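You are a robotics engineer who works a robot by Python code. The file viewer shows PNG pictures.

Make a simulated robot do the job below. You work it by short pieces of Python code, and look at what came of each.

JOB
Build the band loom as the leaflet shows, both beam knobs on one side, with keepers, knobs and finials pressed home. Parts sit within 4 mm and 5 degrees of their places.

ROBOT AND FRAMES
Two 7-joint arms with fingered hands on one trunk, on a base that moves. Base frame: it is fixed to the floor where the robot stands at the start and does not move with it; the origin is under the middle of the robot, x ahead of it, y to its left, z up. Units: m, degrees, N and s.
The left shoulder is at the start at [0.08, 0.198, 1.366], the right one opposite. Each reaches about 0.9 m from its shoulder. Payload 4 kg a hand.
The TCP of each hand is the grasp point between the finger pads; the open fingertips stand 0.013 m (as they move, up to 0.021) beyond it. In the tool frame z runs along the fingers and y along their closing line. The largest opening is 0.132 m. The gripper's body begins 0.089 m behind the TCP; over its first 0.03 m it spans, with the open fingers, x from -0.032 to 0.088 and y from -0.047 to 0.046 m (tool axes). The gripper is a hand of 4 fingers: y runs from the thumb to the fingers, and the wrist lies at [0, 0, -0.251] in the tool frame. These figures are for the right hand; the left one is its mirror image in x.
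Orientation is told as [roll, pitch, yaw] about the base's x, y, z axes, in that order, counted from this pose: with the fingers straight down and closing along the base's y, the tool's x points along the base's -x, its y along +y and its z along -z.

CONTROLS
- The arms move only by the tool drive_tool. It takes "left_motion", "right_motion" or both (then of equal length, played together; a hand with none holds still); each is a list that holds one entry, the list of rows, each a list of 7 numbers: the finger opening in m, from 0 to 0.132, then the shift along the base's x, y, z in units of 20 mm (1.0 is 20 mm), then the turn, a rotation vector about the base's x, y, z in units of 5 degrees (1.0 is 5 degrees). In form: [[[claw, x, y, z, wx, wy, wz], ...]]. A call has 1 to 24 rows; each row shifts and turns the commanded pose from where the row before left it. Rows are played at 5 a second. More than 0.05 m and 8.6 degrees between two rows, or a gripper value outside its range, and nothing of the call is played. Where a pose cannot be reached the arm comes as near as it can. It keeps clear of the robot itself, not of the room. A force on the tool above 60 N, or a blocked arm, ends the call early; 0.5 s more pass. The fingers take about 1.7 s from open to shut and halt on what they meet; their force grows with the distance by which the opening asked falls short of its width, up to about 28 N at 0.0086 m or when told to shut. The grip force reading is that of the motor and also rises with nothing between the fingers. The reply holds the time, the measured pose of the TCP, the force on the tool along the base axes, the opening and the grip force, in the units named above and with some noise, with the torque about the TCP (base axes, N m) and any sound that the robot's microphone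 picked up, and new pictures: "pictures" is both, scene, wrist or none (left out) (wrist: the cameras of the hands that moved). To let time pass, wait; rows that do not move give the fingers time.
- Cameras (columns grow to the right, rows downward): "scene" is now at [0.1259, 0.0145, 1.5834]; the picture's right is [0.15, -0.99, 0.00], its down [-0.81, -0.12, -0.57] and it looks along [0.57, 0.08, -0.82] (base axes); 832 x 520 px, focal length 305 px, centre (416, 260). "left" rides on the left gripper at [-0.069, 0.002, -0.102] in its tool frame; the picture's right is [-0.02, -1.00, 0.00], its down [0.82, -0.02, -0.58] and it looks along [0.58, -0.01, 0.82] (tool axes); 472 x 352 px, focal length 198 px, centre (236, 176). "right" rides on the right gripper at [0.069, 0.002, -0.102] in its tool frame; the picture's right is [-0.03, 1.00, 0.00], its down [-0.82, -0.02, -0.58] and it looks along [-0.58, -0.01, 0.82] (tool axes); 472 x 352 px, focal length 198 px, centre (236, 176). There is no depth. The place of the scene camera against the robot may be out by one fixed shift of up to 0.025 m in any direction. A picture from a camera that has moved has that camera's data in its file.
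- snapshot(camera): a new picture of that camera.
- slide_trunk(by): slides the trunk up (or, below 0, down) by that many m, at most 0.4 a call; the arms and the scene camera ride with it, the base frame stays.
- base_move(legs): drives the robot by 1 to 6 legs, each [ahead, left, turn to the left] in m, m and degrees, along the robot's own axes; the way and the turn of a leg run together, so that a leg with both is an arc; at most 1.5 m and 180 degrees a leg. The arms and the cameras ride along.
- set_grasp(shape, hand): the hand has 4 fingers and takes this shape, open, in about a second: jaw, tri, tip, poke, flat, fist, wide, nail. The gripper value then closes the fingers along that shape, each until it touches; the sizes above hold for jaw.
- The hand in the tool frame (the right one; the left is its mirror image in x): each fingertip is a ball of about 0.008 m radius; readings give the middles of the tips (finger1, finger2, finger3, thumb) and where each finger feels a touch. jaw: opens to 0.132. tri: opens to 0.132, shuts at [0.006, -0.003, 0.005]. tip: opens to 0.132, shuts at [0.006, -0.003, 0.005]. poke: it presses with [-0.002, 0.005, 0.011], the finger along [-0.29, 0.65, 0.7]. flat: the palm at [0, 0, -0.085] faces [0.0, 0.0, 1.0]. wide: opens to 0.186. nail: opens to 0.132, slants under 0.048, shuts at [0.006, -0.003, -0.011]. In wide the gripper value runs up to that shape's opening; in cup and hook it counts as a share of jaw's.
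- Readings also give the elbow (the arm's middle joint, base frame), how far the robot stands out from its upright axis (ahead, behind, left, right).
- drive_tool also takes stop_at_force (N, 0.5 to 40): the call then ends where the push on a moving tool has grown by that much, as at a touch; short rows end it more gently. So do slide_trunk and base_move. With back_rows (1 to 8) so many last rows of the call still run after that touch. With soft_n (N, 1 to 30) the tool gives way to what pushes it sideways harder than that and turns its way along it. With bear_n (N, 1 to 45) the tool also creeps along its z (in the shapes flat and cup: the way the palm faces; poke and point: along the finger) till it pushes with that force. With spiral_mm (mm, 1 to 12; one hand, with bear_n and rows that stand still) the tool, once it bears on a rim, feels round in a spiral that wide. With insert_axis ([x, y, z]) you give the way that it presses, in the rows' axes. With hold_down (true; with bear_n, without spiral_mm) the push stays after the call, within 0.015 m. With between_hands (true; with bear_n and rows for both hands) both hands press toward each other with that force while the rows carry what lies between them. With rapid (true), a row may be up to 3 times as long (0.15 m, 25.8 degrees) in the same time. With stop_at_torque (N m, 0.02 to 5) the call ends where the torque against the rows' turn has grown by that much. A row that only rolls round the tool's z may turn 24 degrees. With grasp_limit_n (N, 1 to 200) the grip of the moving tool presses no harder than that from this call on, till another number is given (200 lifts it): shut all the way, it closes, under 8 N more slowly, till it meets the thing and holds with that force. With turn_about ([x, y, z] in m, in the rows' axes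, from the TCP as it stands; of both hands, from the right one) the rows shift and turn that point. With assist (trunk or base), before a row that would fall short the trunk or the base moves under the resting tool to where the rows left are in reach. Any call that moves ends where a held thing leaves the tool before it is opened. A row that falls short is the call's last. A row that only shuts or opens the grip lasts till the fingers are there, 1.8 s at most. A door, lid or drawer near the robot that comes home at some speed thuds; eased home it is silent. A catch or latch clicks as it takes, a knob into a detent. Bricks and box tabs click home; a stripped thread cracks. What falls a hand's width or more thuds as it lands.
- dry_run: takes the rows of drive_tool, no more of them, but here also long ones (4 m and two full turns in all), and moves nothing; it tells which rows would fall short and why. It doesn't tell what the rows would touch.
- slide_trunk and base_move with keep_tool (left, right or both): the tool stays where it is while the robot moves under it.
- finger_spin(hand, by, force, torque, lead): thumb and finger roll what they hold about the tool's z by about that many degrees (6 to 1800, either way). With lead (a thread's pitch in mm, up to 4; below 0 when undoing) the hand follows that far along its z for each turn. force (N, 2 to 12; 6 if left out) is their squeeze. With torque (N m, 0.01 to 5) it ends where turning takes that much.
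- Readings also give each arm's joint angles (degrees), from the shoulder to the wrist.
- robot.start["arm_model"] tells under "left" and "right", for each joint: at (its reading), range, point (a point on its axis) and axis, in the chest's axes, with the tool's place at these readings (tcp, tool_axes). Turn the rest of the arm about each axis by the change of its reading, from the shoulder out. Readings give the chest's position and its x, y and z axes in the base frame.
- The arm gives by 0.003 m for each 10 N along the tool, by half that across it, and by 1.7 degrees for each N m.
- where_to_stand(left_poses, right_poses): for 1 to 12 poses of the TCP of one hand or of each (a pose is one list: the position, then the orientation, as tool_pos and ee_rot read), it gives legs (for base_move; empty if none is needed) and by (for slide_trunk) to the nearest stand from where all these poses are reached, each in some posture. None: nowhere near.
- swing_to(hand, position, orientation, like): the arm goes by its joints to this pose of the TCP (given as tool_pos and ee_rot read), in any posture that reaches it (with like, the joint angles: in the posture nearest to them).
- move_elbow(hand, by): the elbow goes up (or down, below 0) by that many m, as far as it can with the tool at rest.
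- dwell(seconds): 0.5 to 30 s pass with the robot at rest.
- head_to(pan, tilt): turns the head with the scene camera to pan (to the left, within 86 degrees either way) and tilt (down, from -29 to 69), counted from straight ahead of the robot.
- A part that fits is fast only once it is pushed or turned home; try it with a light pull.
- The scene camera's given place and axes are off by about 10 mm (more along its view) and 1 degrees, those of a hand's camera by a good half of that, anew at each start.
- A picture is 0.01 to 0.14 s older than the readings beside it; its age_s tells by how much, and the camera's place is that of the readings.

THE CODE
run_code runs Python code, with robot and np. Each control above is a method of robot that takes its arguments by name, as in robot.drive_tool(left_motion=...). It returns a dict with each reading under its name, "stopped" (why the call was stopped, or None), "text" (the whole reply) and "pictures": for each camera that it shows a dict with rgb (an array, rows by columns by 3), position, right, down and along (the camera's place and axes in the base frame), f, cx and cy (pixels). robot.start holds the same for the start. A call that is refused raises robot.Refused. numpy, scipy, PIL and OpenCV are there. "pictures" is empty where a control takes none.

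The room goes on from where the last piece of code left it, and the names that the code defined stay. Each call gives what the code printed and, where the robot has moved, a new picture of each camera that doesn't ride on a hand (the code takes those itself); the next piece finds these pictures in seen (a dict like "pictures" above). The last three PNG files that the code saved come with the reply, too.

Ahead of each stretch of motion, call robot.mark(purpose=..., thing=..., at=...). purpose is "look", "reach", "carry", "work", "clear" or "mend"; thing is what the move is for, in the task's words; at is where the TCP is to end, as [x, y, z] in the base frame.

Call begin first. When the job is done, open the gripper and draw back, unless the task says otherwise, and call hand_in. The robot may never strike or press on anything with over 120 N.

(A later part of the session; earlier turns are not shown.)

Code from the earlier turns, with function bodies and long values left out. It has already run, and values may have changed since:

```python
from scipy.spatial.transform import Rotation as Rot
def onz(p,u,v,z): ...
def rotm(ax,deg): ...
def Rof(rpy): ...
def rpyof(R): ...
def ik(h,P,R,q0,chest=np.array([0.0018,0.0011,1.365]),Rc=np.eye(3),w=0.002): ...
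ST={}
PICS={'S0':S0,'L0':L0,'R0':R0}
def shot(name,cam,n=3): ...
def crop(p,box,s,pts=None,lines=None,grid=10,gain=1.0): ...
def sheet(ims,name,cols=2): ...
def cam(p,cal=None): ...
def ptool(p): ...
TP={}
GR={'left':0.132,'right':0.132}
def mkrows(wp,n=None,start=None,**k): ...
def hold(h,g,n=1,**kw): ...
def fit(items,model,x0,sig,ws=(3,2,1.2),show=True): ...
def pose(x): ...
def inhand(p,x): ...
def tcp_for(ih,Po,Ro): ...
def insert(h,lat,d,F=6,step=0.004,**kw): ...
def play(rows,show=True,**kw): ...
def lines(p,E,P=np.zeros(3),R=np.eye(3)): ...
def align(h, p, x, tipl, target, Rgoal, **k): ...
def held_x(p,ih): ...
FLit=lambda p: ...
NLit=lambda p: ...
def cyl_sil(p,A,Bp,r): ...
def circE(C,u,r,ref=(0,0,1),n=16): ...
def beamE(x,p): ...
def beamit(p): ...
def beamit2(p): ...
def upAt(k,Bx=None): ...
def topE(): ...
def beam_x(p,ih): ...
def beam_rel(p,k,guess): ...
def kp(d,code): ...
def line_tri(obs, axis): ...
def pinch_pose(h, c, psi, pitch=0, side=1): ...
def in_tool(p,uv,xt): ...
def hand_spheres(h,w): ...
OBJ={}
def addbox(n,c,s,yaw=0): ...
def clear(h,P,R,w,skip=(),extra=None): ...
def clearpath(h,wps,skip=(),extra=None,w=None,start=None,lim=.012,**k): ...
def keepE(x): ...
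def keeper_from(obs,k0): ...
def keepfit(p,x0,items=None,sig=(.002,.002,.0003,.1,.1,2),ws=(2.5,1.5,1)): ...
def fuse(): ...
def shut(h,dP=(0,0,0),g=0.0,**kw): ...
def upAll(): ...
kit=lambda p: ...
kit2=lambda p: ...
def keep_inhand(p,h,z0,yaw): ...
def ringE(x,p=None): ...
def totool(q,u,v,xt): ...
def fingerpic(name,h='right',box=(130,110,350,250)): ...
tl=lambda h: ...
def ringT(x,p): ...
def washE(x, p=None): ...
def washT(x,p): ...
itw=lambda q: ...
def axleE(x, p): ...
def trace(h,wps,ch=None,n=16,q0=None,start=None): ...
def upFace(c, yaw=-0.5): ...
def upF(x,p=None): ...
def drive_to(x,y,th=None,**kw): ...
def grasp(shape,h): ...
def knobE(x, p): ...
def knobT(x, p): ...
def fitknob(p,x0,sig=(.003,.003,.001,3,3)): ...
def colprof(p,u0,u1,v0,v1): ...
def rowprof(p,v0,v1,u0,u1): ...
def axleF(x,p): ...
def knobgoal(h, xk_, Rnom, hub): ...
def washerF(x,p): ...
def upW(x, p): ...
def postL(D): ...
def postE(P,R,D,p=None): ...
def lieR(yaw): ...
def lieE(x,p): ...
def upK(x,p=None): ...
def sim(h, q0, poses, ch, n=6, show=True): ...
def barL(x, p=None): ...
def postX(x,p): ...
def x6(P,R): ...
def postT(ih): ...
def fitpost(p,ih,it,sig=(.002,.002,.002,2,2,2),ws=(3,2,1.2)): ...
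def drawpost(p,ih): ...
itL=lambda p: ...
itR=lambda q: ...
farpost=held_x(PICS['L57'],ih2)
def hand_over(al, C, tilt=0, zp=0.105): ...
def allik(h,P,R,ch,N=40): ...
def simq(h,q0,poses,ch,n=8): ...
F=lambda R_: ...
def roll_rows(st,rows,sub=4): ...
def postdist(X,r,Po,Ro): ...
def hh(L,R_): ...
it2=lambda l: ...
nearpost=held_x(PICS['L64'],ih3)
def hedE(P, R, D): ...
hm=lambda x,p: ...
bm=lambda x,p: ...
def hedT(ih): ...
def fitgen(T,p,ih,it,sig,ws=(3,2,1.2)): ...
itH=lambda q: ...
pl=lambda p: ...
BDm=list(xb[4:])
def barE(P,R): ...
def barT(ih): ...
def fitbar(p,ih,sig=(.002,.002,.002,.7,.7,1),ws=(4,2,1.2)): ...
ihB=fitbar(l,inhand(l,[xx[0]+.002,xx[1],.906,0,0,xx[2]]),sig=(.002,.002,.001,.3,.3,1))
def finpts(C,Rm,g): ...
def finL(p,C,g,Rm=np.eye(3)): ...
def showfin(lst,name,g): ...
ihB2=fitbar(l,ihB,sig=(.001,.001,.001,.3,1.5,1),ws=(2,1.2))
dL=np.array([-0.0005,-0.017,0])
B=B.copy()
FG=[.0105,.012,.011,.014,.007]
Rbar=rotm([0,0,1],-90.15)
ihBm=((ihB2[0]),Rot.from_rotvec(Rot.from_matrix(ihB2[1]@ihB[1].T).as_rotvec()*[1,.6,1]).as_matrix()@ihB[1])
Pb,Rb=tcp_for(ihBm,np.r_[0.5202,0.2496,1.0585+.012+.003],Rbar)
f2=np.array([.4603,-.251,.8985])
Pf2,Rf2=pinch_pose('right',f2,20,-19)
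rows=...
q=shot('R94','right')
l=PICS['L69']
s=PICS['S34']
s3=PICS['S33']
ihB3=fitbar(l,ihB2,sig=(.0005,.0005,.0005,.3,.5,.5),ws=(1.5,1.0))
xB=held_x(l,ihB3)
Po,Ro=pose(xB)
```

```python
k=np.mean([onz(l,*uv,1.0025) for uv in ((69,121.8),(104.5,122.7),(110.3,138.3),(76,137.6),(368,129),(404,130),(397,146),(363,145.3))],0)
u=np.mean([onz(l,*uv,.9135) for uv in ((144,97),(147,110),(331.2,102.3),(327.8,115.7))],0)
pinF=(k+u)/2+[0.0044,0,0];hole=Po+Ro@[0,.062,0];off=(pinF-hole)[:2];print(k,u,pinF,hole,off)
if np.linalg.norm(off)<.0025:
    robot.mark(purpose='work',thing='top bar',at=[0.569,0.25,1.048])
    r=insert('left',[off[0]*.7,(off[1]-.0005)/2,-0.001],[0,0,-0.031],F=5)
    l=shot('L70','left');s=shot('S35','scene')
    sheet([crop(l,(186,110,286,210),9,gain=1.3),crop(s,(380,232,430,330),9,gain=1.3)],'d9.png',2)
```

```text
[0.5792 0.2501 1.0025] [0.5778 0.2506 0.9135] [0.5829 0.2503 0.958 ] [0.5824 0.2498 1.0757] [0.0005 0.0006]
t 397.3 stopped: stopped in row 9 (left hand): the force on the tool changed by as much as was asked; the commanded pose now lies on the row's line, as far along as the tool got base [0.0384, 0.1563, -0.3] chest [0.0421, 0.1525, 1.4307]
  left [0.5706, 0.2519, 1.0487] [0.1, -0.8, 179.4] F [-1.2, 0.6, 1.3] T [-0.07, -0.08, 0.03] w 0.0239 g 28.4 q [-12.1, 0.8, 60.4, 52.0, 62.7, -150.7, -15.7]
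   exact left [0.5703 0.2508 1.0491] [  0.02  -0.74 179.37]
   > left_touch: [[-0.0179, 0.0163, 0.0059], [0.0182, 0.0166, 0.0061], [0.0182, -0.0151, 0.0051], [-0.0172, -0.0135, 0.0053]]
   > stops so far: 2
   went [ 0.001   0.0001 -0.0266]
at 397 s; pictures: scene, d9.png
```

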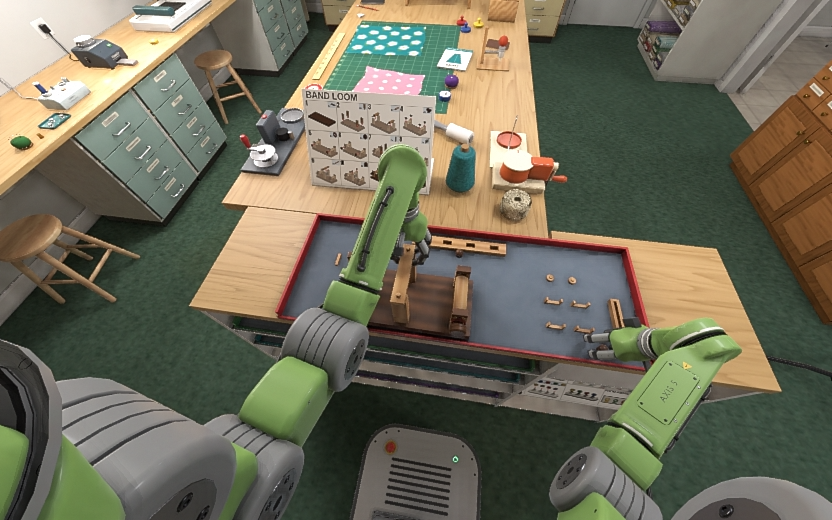

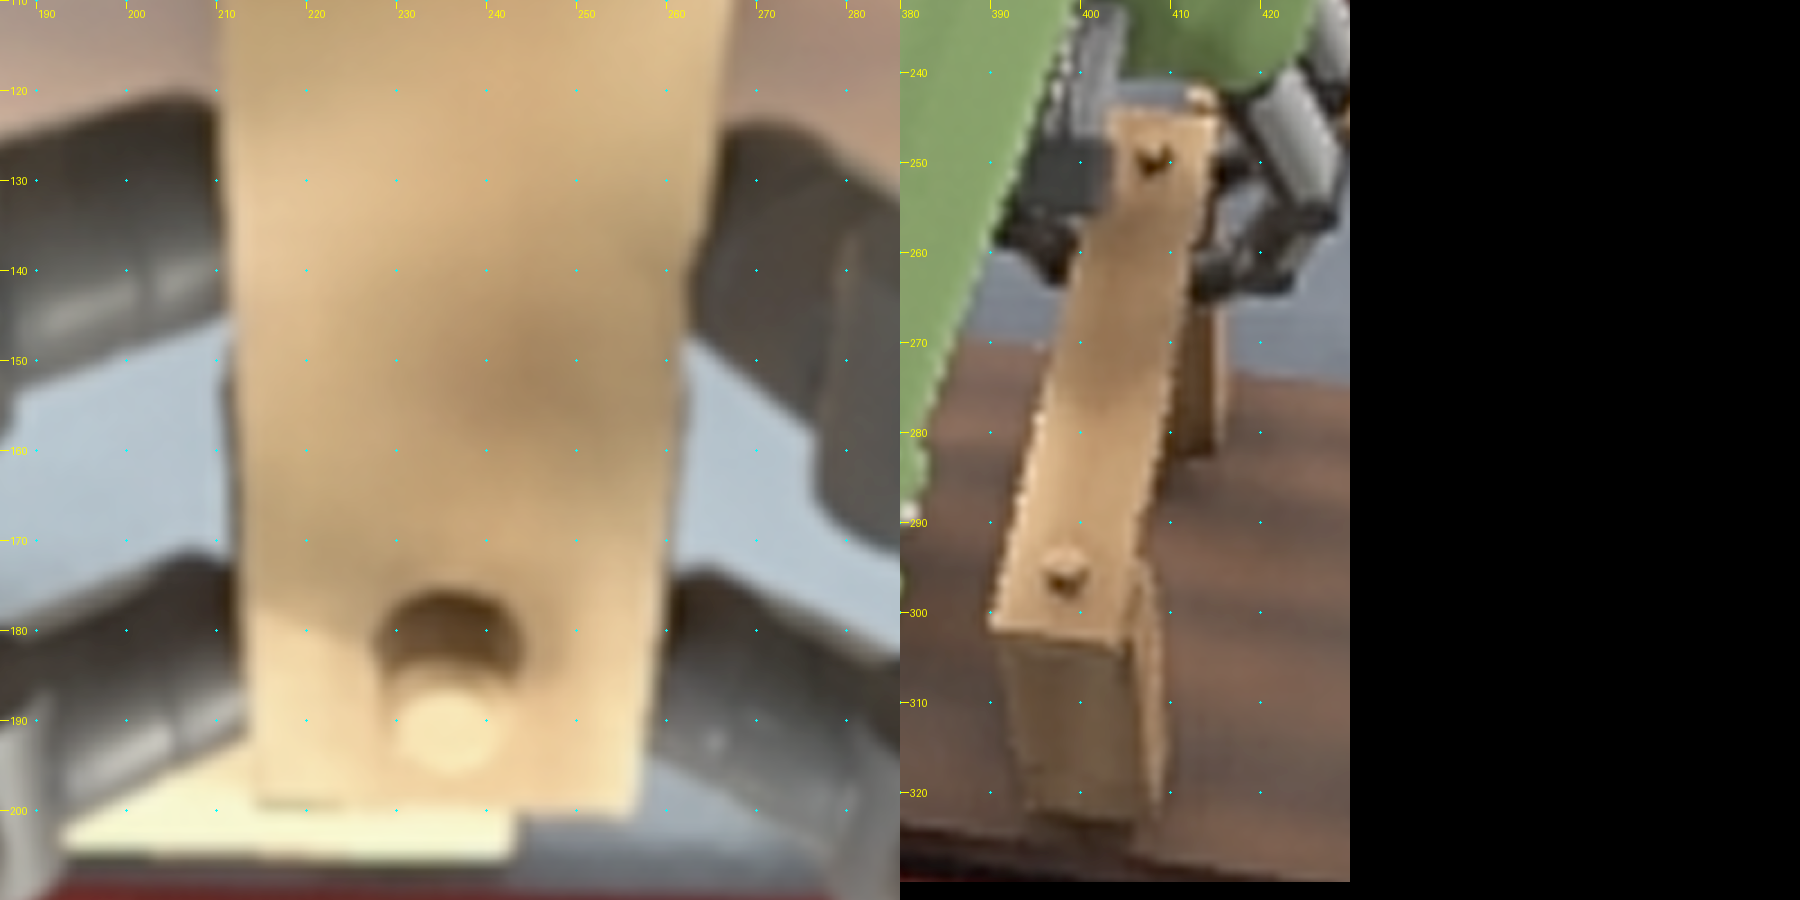

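```python
robot.mark(purpose='reach',thing='finial',at=[0.474,-0.2435,0.909])
dr=np.array([0.0015,0.0002,-0.0003])/.02
r=play({'left':[[0.04,0,0,0,0,0,0],[0.062,0,0,0,0,0,0]],'right':[[0.028]+list(dr)+[0,0,0],[0,0,0,0,0,0,0]]})
print(ST['right_fingertips'])
l=shot('L71','left');q=shot('R95','right')
sheet([crop(l,(186,110,286,210),9,gain=1.3),crop(q,(186,105,286,205),9,gain=1.4,lines=finL(q,[.4598,-.2496,.887],FG))],'e1.png',2)
```

```text
t 399.3 stopped: None base [0.0384, 0.1563, -0.3] chest [0.0423, 0.1524, 1.4306]
  left [0.5678, 0.2515, 1.0477] [0.1, -0.9, 179.4] F [-0.6, 0.8, -0.2] T [0.01, 0.01, 0.02] w 0.0615 g 0.1 q [-12.1, 0.7, 60.6, 51.8, 62.8, -150.9, -15.6]
  right [0.4735, -0.2459, 0.9095] [-0.1, -19.1, 20.0] F [-0.2, 0.3, 1.2] T [-0.01, 0.01, 0.01] w 0.0122 g 28.1 q [39.3, -22.6, 52.6, 66.7, 163.2, 105.2, -2.3]
   exact left [0.569  0.2496 1.0495] [  0.08  -0.91 179.39]
   exact right [ 0.473  -0.2446  0.9097] [  0.03 -18.84  20.04]
   > right_touch: [[0.0179, 0.0117, 0.0048], -, -, [0.0181, -0.0101, 0.0038]]
   > stops so far: 2
[[0.0175, 0.0165, 0.004], [-0.0189, 0.005, 0.004], [-0.0178, -0.004, 0.0035], [0.0179, -0.0145, 0.0037]]
at 399 s; pictures: scene, e1.png
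```

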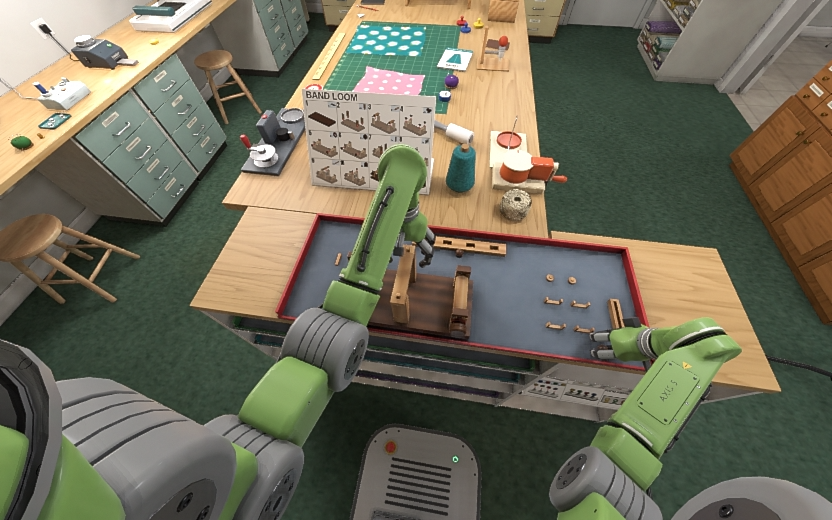

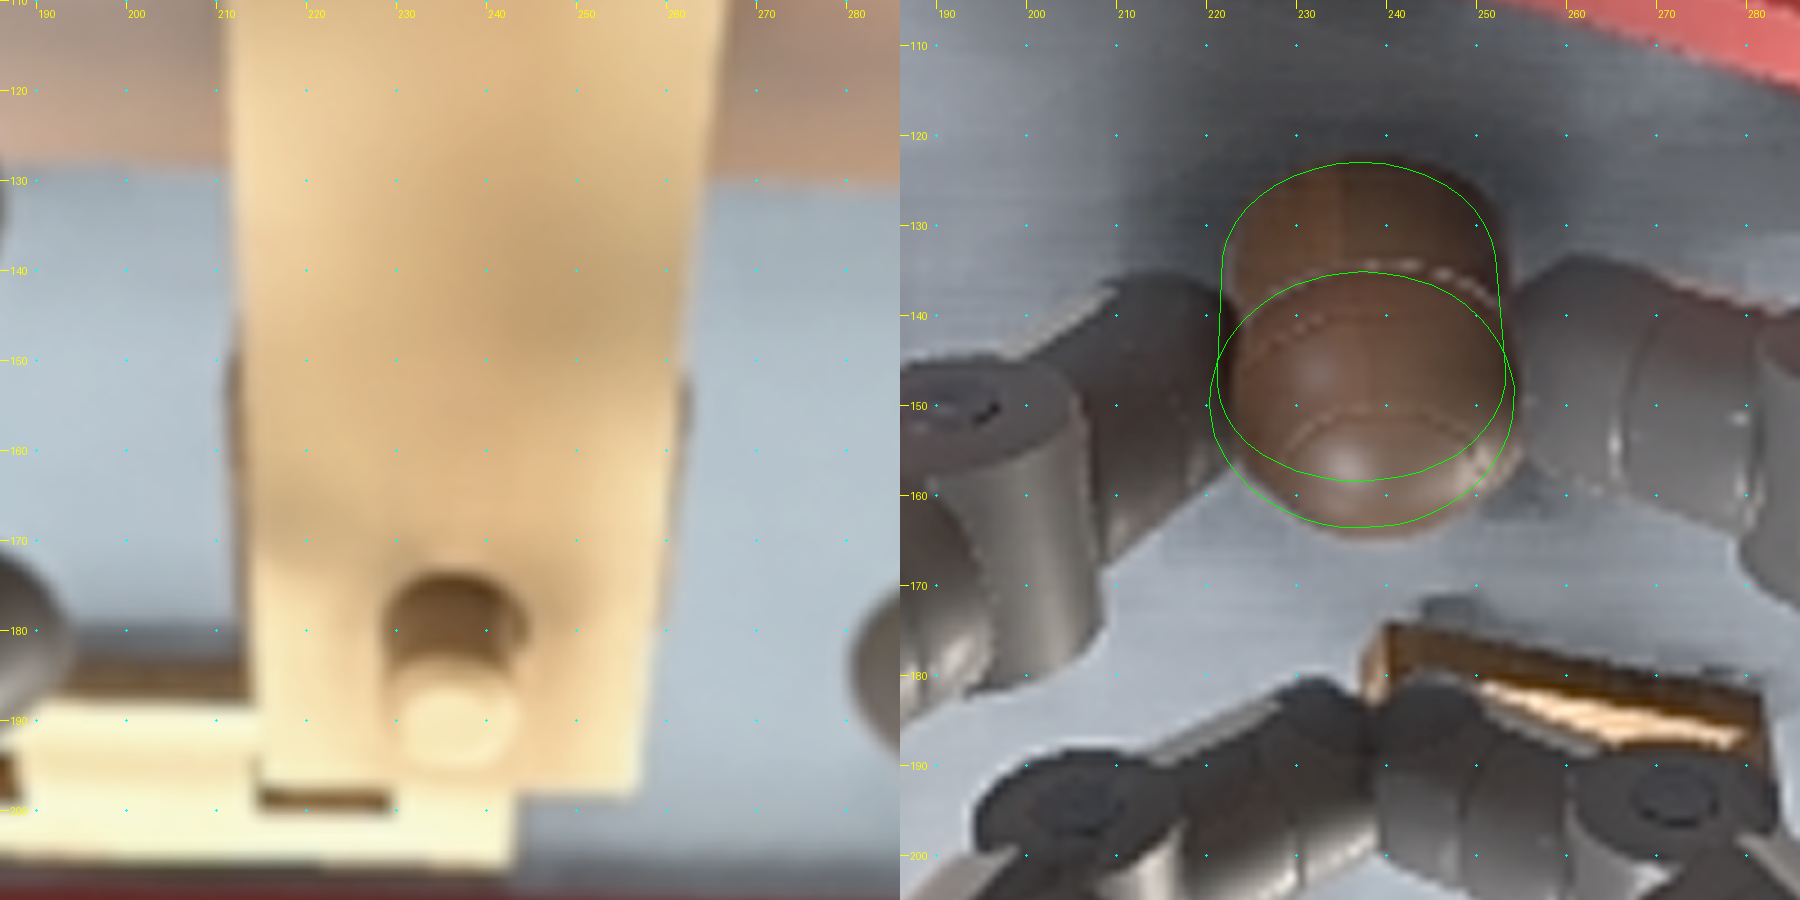

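```python
q=PICS['R95'];Pq,Rq=ptool(q)
Cf=np.array([.4598,-.2496,.887])+Rq@[0,.0009,0];ihF=inhand(q,np.r_[Cf,0,0,0]);print(ihF[0])
addbox('bar',[.5205,.25,1.041],[.1565,.0304,.012]);addbox('pinF',[.5825,.25,1.047],[.0095,.0095,.024]);addbox('pinN',[.4585,.2503,1.047],[.0095,.0095,.024])
fuse()
Pt,Rt=tcp_for(ihF,[.4585,.2503,1.0585+.008],np.eye(3));print(Pt,rpyof(Rt))
P0,R0=TP['right'];L0,RL0=TP['left']
wr=[(P0+[0,0,.08],None,None),(np.array([0.48,0.02,1.07]),None,None),(Pt+[0,-0.04,.018],None,None),(Pt,Rt,None)]
wl=[(L0+[0.004,0,.05],Rof([0,5,179.4]),0.07),(np.array([0.565,0.33,1.11]),Rof([0,9,150]),0.08),(np.array([0.525,0.45,1.10]),Rof([0,12,90]),0.09)]
rr=mkrows({'right':wr})['right'];n=len(rr);rl=mkrows({'left':wl},n=n,blend=.012)['left'];print(n);print(np.round(rl[:6],2))
d=robot.dry_run(left_motion=F(rl),right_motion=F(rr));print(d['text'])
exF=np.array([list(ihF[0]+ihF[1]@[0,0,.01])+[.012]])
clearpath('left',wl,w=.062,lim=.035,blend=.012);clearpath('right',wr,w=.02,extra=exF,skip=('floor','fin2'),lim=.03)
g=[]
for L,R_ in zip(roll_rows(TP['left'],rl,2),roll_rows(TP['right'],rr,2)):
    A=hand_spheres('left',L[2]);Bq=hand_spheres('right',.02);X=A[:,:3]@L[1].T+L[0];Y=Bq[:,:3]@R_[1].T+R_[0]
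    g.append((np.linalg.norm(X[:,None]-Y[None],axis=2)-A[:,3:]-Bq[:,3][None]).min())
print('hands apart',min(g))
```

```text
[0.0206 0.0007 0.0169]
[0.472  0.2544 1.0892] [  0.028  -18.8449  20.0392]
17
[[ 0.06  0.07  0.    0.87  0.   -0.41  0.  ]
 [ 0.07  0.1   0.12  1.47  0.   -0.75  0.  ]
 [ 0.07 -0.05  0.7   0.28 -0.05 -0.19 -1.21]
 [ 0.07 -0.08  0.85  0.12 -0.05 -0.17 -1.26]
 [ 0.08 -0.08  0.85  0.12 -0.05 -0.17 -1.26]
 [ 0.08 -0.08  0.85  0.12 -0.05 -0.17 -1.26]]
every row is in reach
left fingertips at the last pose, as now bent (base frame): [[0.486, 0.467, 1.09], [0.486, 0.432, 1.098], [0.564, 0.432, 1.098], [0.564, 0.468, 1.091]]
right fingertips at the last pose, as now bent (base frame): [[0.452, 0.264, 1.079], [0.488, 0.265, 1.091], [0.491, 0.257, 1.091], [0.462, 0.236, 1.079]]
clearance left {'heddle': 33.1, 'bar': 15.1, 'postF': 15.6, 'pinF': 25.9}
clearance right {'nearrim': 15.6, 'hstand': 13.3, 'bar': 17.5, 'postN': 29.4, 'pinN': 5.5, 'cr1': 10.4}
hands apart 0.11887219485293639
at 399 s; pictures: scene
```

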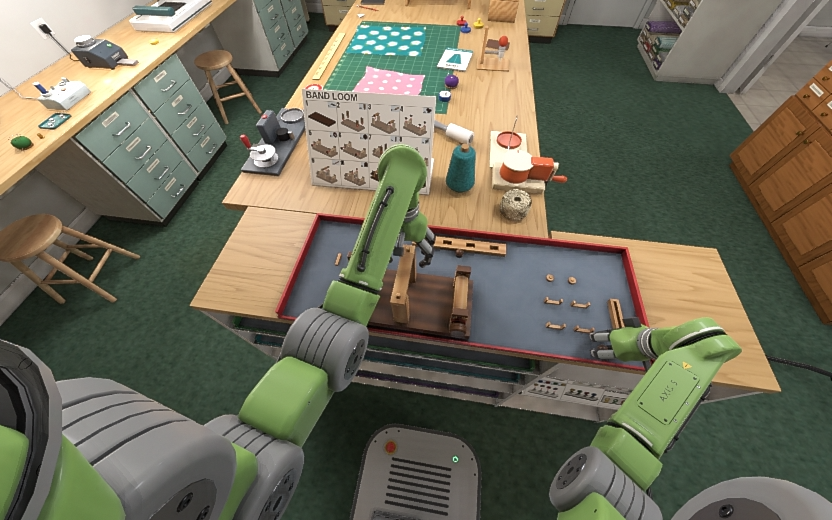

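```python
rl=mkrows({'left':[(L0+[0.004,0,.05],Rof([0,5,179.4]),0.07)]},n=3,ease=False)['left']
GR['left']=.07
rl+=mkrows({'left':wl[1:]},n=n-3,start={'left':(L0+[0.004,0,.05],Rof([0,5,179.4]))})['left']
print(np.abs(np.array(rl)[:,4:]).max(),np.linalg.norm(np.array(rl)[:,4:],axis=1).max()*5)
robot.mark(purpose='carry',thing='finial',at=[float(Pt[0]),float(Pt[1]),1.07])
r=play({'left':rl+[[.09,0,0,0,0,0,0]],'right':rr+[[0,0,0,0,0,0,0]]})
l=shot('L72','left');q=shot('R96','right');s=shot('S36','scene')
def finH(p,ih): x=held_x(p,ih);return finL(p,x[:3],FG,pose(x)[1])
barN=lambda:barE(np.array([.5205,.25,1.047]),rotm([0,0,1],-90.2))
sheet([crop(l,(0,0,472,352),2,grid=0),crop(q,(0,0,472,352),2,grid=0)],'h.png')
sheet([crop(q,(196,75,276,175),10,gain=1.3),crop(q,(196,75,276,175),10,gain=1.3,lines=finH(q,ihF)+lines(q,barN()))],'e2.png',2)
```

```text
1.4056484554580775 7.037874243587384
t 404.1 stopped: None base [0.0384, 0.1563, -0.3] chest [0.0408, 0.1545, 1.433]
  left [0.525, 0.4501, 1.1002] [0.1, 12.3, 90.3] F [-0.6, 0.3, -0.8] T [-0.04, 0.05, -0.04] w 0.088 g 0.2 q [20.9, -10.9, 83.3, 42.4, 88.2, -165.0, -119.2]
  right [0.4722, 0.2533, 1.0905] [-0.1, -19.1, 20.0] F [0.9, -0.4, 0.0] T [0.01, -0.08, 0.01] w 0.0118 g 28.0 q [-44.7, -11.4, 58.9, 77.8, 119.6, 137.6, 58.5]
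   exact left [0.527  0.4507 1.1006] [-0.11 12.27 90.35]
   exact right [0.4717 0.255  1.0903] [ -0.09 -19.    20.11]
   > right_touch: [[0.0179, 0.0111, 0.0052], -, -, [0.0177, -0.0105, 0.0038]]
   > stops so far: 2
at 404 s; pictures: scene, h.png, e2.png
```

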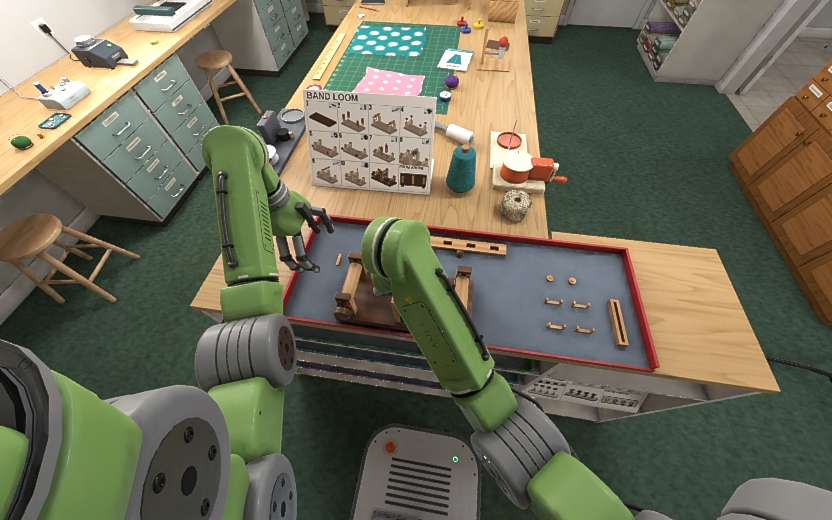

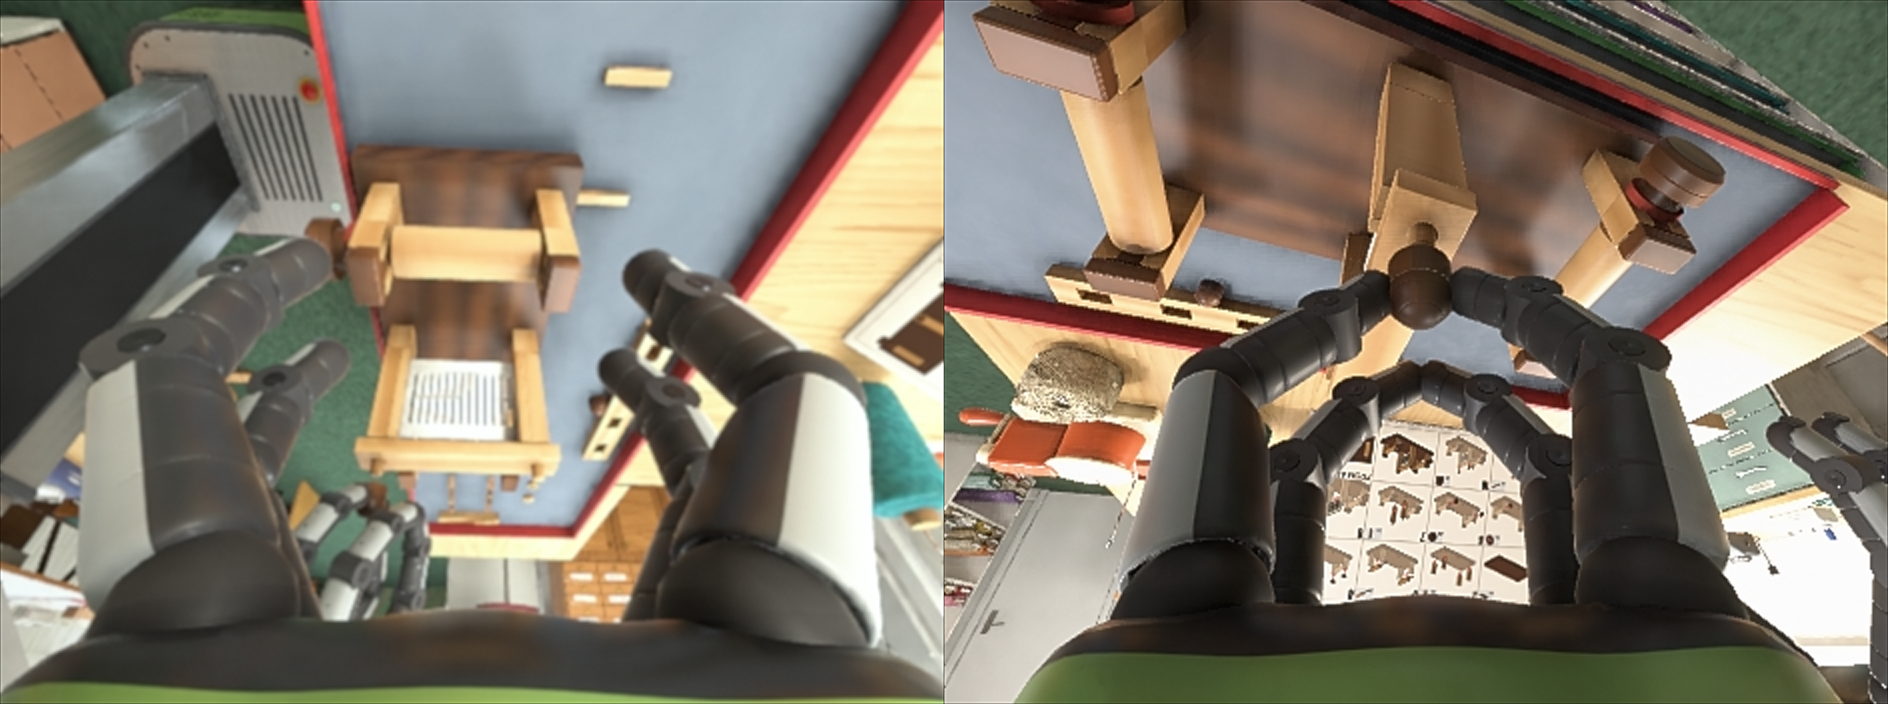

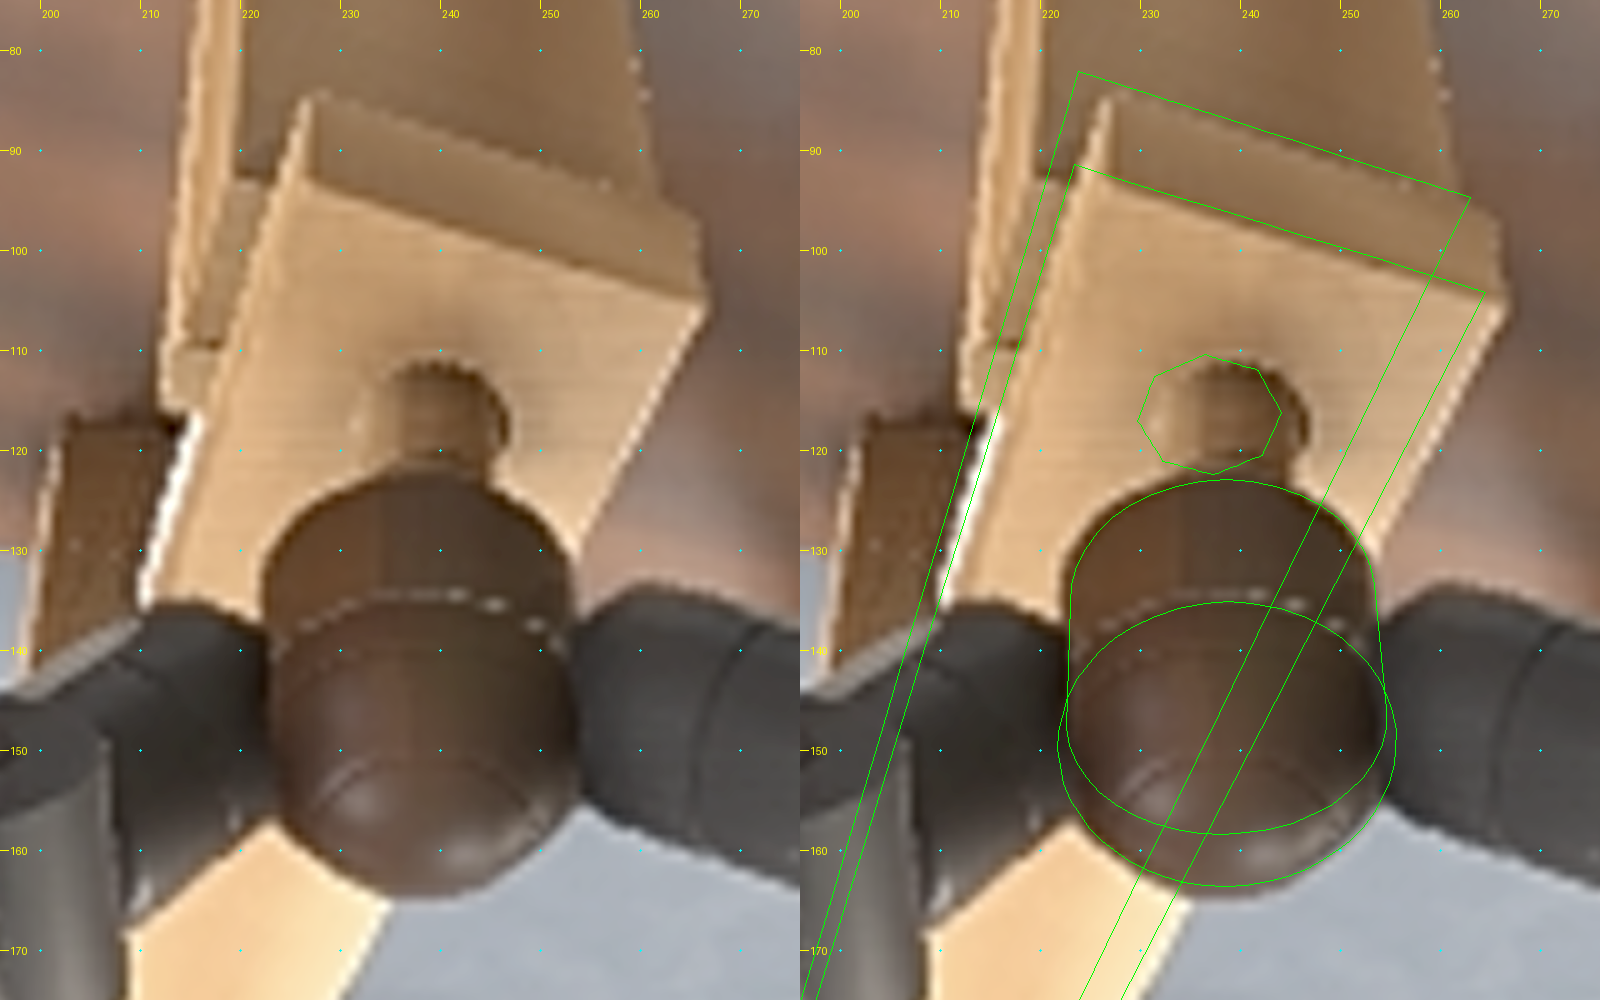

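```python
q=PICS['R96'];l=PICS['L72']
xb3,dd=fit([(q,0,.15,.85),(q,1,.03,.2),(q,3,.85,.97)]+[(q,4+k,0,1) for k in (2,3,4,5,6)],lambda x,p:barL([x[0],x[1],x[2],x[3]]+BDm),[.5212,.252,1.047,-90.2],[.002,.002,.001,.5],ws=(3,1.5,1))
pin=xb3[:3]+rotm([0,0,1],xb3[3])@[0,-.062,0];xf=held_x(q,ihF);print('pin',pin,'finial base',xf, 'hole px',onz(q,239.6,117.6,1.047))
sheet([crop(l,(165,150,295,275),7,gain=1.2),crop(l,(170,220,210,265),19,gain=1.5,lines=finL(l,xf[:3],FG)+lines(l,cyl_sil(l,pin,pin+[0,0,.0115],.0047)))],'e3.png',2)
```

```text
fit [  0.5215   0.2524   1.0462 -90.1971] 
 sd [0.0005 0.0005 0.0008 0.4207] 
 res [(0, -0.36), (1, 0.19), (3, -0.03), (6, 0.62), (7, 0.49), (8, 0.54), (9, 0.75), (10, -0.12)]
pin [0.4595 0.2526 1.0462] finial base [ 0.4583  0.2508  1.0676 -0.0506 -0.1856  0.0324] hole px [0.4587 0.2524 1.047 ]
at 404 s; pictures: e3.png
```

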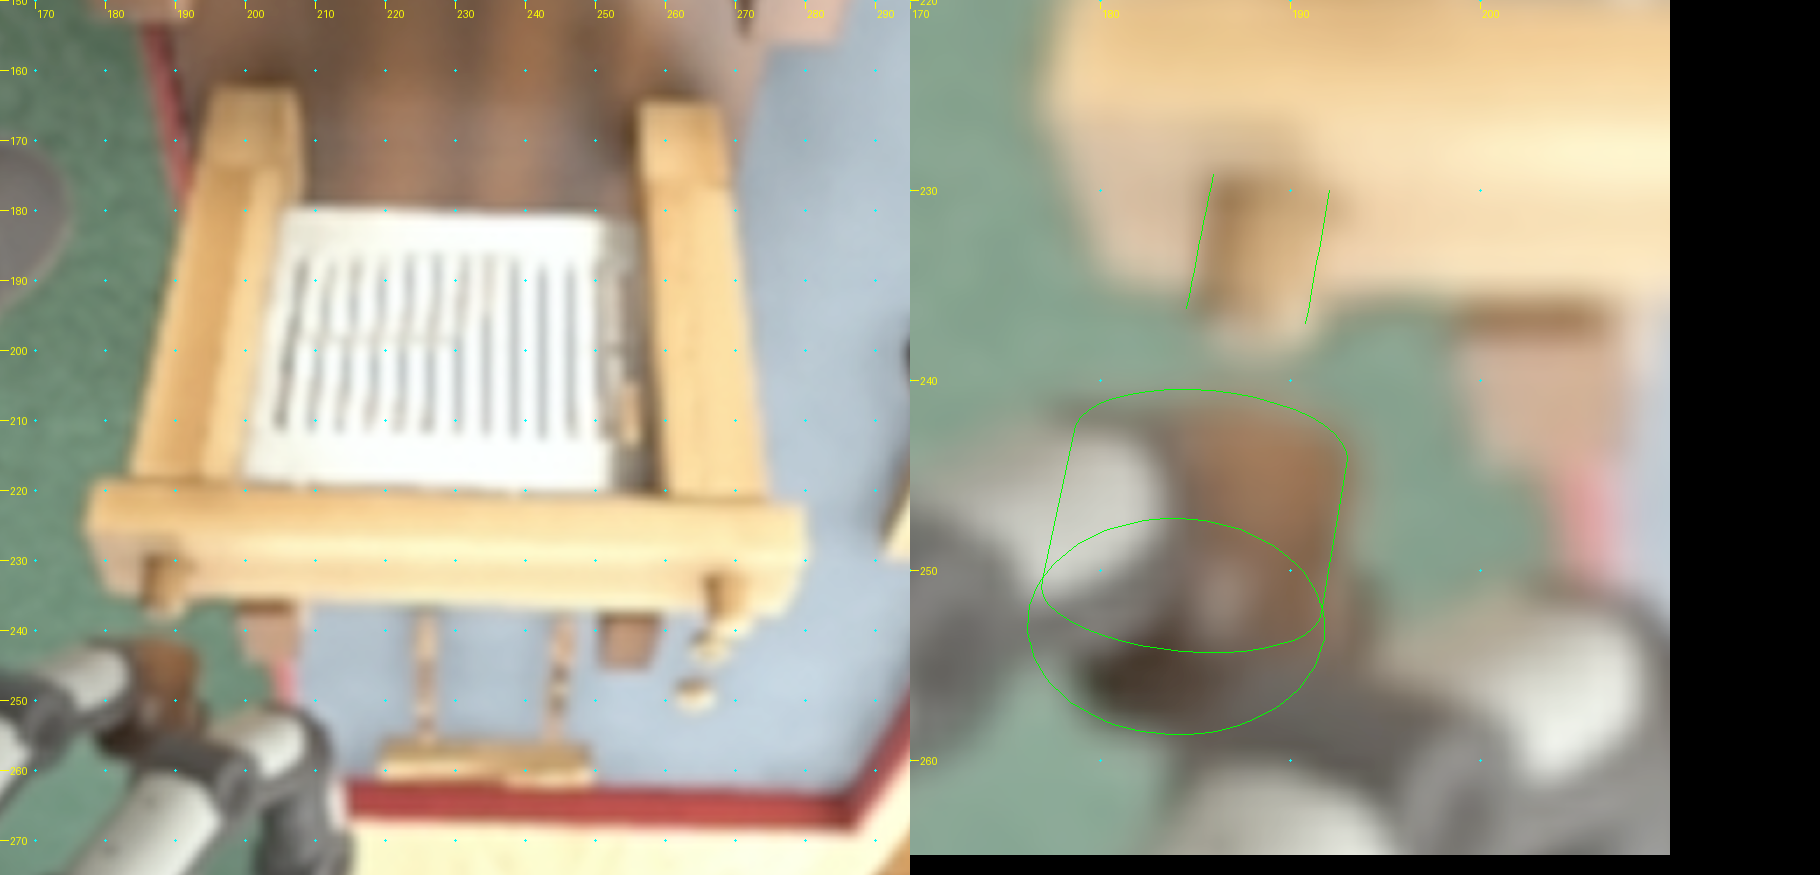

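```python
robot.mark(purpose='work',thing='finial',at=[0.4725,0.2565,1.069])
r=insert('right',[0.0006,0.0016,-0.003],[0,0,-0.021],F=4,step=.0035)
q=shot('R97','right');l=shot('L73','left');print(held_x(q,ihF))
sheet([crop(q,(196,85,276,175),10,gain=1.3,lines=finH(q,ihF)),crop(l,(170,215,210,260),19,gain=1.5)],'e4.png',2)
```

```text
t 406.3 stopped: stopped in row 7 (right hand): the force on the tool changed by as much as was asked; the commanded pose now lies on the row's line, as far along as the tool got base [0.0384, 0.1563, -0.3] chest [0.0408, 0.1554, 1.4326]
  right [0.4735, 0.2547, 1.0704] [-0.1, -18.9, 20.0] F [-0.6, 0.5, -1.4] T [0.03, -0.03, 0.01] w 0.0118 g 27.7 q [-44.7, -10.7, 54.9, 78.9, 122.4, 133.7, 61.6]
   exact right [0.4737 0.2555 1.0696] [ -0.11 -18.88  20.11]
   > right_touch: [[0.0179, 0.0111, 0.0044], -, -, [0.0185, -0.0103, 0.0038]]
   > heard: snap
   > stops so far: 2
   went [ 0.0021  0.0005 -0.0207]
[ 0.4603  0.2513  1.047  -0.1097 -0.0756  0.0312]
at 406 s; pictures: scene, e4.png
```

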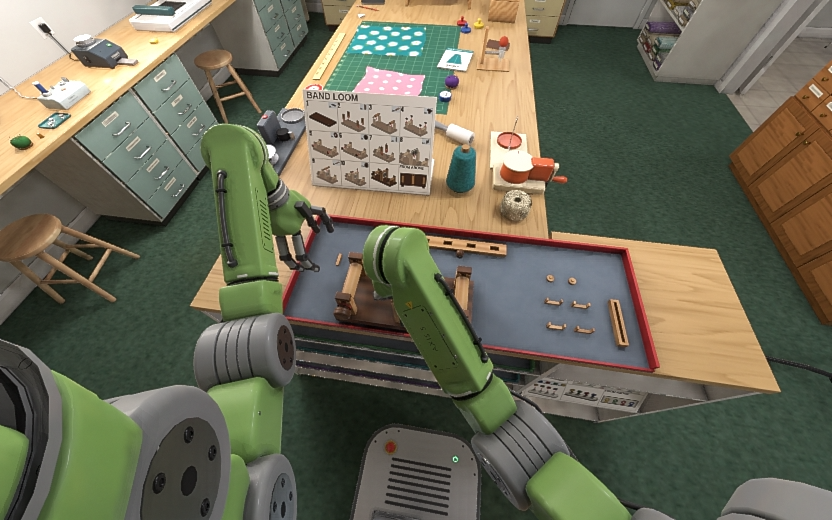

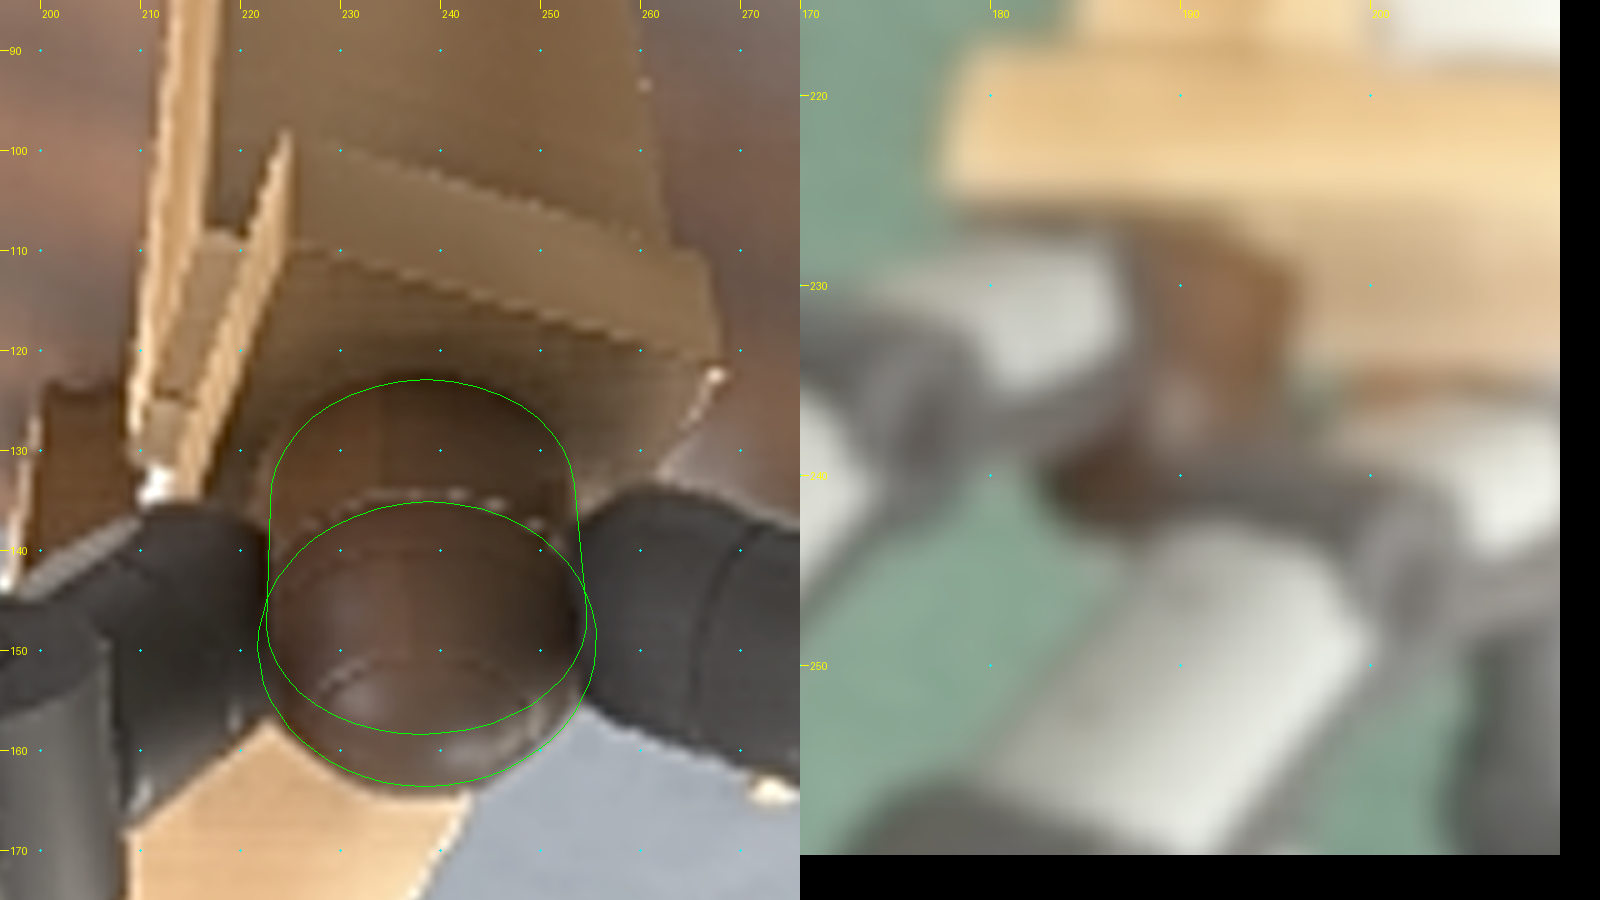

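```python
addbox('finN',[.4595,.2515,1.058],[.022,.022,.022]);OBJ.pop('fin2',None);addbox('fin1',[.6957,.12,.898],[.019,.019,.022])
f1=np.array([.6957,.120,.8985]);ch=np.array([.041,.155,1.425]);qn=np.array(ST['right_joint angles'])
for side,psis,pits in ((1,(-10,0,10),(-22,-26)),(-1,(-10,0),(0,3)),(1,(170,180),(0,-3)),(-1,(170,175,180),(22,26,30))):
  for psi in psis:
    for pit in pits:
        P,R=pinch_pose('right',f1,psi,pit,side);c=clear('right',P,R,.032,skip=('fin1','floor'));c0=clear('right',P,R,.0,skip=('fin1','floor'));c={n:min(c[n],c0[n]) for n in c};k=sorted(c,key=c.get)[:3]
        qq,e=ik('right',P,R,np.array([-15,20,30,50,140,100,55.-psi]),ch);print(side,psi,pit,[(n,round(float(c[n])*1000,1)) for n in k],qq.round(),round(e,1))
```

```text
1 -10 -22 [('kpFR', -6.3), ('upFR', -3.5), ('rack', 0.3)] [-20.  28.  17.  44. 145.  83.  98.] 0.0
1 -10 -26 [('kpFR', -9.3), ('upFR', -8.0), ('rack', 0.3)] [-20.  24.  19.  47. 143.  80. 100.] 0.0
1 0 -22 [('kpFR', -11.3), ('upFR', -6.7), ('rack', 2.5)] [-18.  26.  18.  45. 149.  82.  86.] 0.0
1 0 -26 [('kpFR', -20.7), ('upFR', -12.6), ('beamR', 4.2)] [-19.  22.  20.  49. 149.  78.  88.] 0.0
1 10 -22 [('kpFR', -9.9), ('upFR', -5.1), ('rack', 0.3)] [-17.  25.  19.  46. 154.  81.  74.] 0.0
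1 10 -26 [('kpFR', -18.8), ('upFR', -11.8), ('rack', 0.3)] [-17.  21.  20.  50. 155.  77.  76.] 0.0
-1 -10 0 [('rack', 0.3), ('kpFR', 3.4), ('upFR', 9.7)] [-17.  54.  -0.  24. 152.  93.  89.] 0.0
-1 -10 3 [('rack', -0.0), ('kpFR', 10.5), ('upFR', 16.8)] [-16.  65. -12.  19. 156.  88.  90.] 3.9
-1 0 0 [('kpFR', 1.2), ('rack', 4.5), ('upFR', 8.0)] [-16.  53.   1.  24. 152.  93.  78.] 0.0
-1 0 3 [('rack', 4.2), ('kpFR', 8.9), ('upFR', 15.5)] [-16.  65. -12.  19. 155.  88.  80.] 3.8
1 170 0 [('rack', 0.3), ('board', 45.1), ('kpFR', 52.6)] [-17.  54.  -0.  24. 152.  93. -91.] 0.0
1 170 -3 [('rack', -0.0), ('board', 46.1), ('farrim', 55.1)] [-16.  65. -12.  19. 156.  88. -90.] 3.9
1 180 0 [('rack', 4.5), ('board', 50.4), ('kpFR', 57.4)] [ -16.   53.    1.   24.  152.   93. -102.] 0.0
1 180 -3 [('rack', 4.2), ('board', 51.4), ('farrim', 61.8)] [ -16.   65.  -12.   19.  155.   88. -100.] 3.8
-1 170 22 [('rack', 0.3), ('farrim', 27.4), ('kpFR', 42.3)] [-20.  28.  17.  44. 145.  83. -82.] 0.0
-1 170 26 [('rack', 0.3), ('farrim', 28.4), ('kpFR', 33.4)] [-20.  24.  19.  47. 143.  80. -80.] 0.0
-1 170 30 [('rack', 0.3), ('kpFR', 23.4), ('upFR', 28.0)] [-21.  20.  19.  51. 142.  77. -77.] 0.0
-1 175 22 [('rack', 2.4), ('farrim', 29.1), ('kpFR', 43.5)] [-19.  27.  18.  45. 147.  82. -88.] 0.0
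-1 175 26 [('rack', 2.4), ('farrim', 30.1), ('kpFR', 33.1)] [-20.  23.  19.  48. 146.  79. -86.] 0.0
-1 175 30 [('rack', 2.4), ('kpFR', 22.9), ('upFR', 29.9)] [-20.  19.  20.  52. 145.  76. -83.] 0.0
-1 180 22 [('rack', 2.5), ('farrim', 31.0), ('kpFR', 43.4)] [-18.  26.  18.  45. 149.  82. -94.] 0.0
-1 180 26 [('rack', 4.5), ('farrim', 32.1), ('kpFR', 33.0)] [-19.  22.  20.  49. 149.  78. -92.] 0.0
-1 180 30 [('rack', 4.5), ('kpFR', 22.8), ('upFR', 31.9)] [-19.  18.  20.  53. 148.  75. -89.] 0.0
at 406 s; pictures: none, as the robot has not moved
```

```python
fuse();P0,R0=TP['right']
f1=np.array([.6957,.120,.900]);Pf1,Rf1=pinch_pose('right',f1,180,0)
up=(P0+[0,0,.042],R0)
wr=[(np.array([0.53,0.20,1.125]),Rof([0,-10,70]),0.04),(np.array([0.645,0.125,1.085]),Rof([0,0,140]),0.036),(Pf1+[0,0,.105],Rof([0,0,170]),0.034),(Pf1+[0,0,.04],Rf1,0.033)]
GR['right']=.042
r1=mkrows({'right':[(up[0],up[1],.042)]},n=2,ease=False)['right'];r2=mkrows({'right':wr},start={'right':up})['right'];print(len(r1),len(r2))
r3=[[.033,0,0,-2,0,0,0]]
def merge2(rs):
    out=[]
    for i in range(0,len(rs),2):
        a=rs[i:i+2];Rm=Rot.identity()
        for x in a: Rm=Rot.from_rotvec(np.radians(np.array(x[4:])*5))*Rm
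        out.append([a[-1][0]]+list(np.sum([x[1:4] for x in a],0))+list(np.degrees(Rm.as_rotvec())/5))
    return out
d=robot.dry_run(right_motion=F(r1+merge2(r2)+r3));print(d['text'])
clearpath('right',wr,start=up,lim=.035);GR['right']=0
```

```text
2 22
every row is in reach
right fingertips at the last pose, as now bent (base frame): [[0.695, 0.105, 0.901], [0.659, 0.116, 0.901], [0.659, 0.125, 0.901], [0.695, 0.135, 0.901]]
clearance right {'rack': 32.5, 'finN': 26.4, 'fin1': 26.4}
at 406 s; pictures: scene
```

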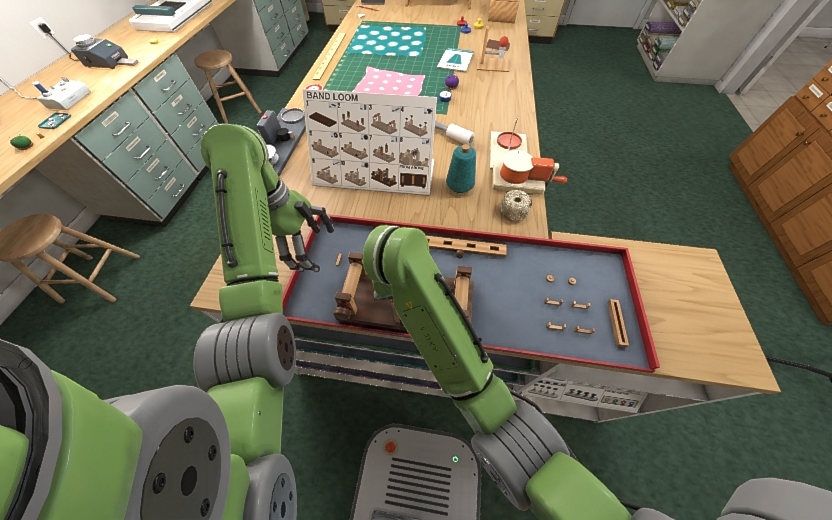

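```python
robot.mark(purpose='clear',thing='finial',at=[float(v) for v in up[0]])
r=hold('right',0.042,1,show=False);print(ST['right_gripper_width'],tl('right'))
if not tl('right') and ST['right_gripper_width']>.036:
    robot.mark(purpose='reach',thing='finial',at=[float(v) for v in Pf1])
    r=play({'right':r1+r2})
    q=shot('R98','right');l=shot('L74','left');s=shot('S37','scene')
    sheet([crop(l,(0,0,472,352),2,grid=0),crop(q,(0,0,472,352),2,grid=0)],'h.png')
    sheet([crop(q,(206,75,266,145),12,gain=1.4,lines=finL(q,[.6957,.12,.887],FG)),crop(l,(165,150,295,265),7.3,gain=1.2)],'e5.png',2)
```

```text
0.0426 None
t 414.7 stopped: None base [0.0384, 0.1563, -0.3] chest [0.0421, 0.1545, 1.4202]
  right [0.6762, 0.1202, 0.9466] [0.3, -0.1, 179.9] F [-0.5, 0.4, 0.4] T [-0.01, 0.02, -0.01] w 0.033 g 0.2 q [-16.8, 41.5, 26.5, 16.2, 148.2, 101.7, -104.7]
   exact right [0.677  0.1231 0.9446] [  0.2   -0.22 179.75]
   > stops so far: 2
at 415 s; pictures: scene, h.png, e5.png
```

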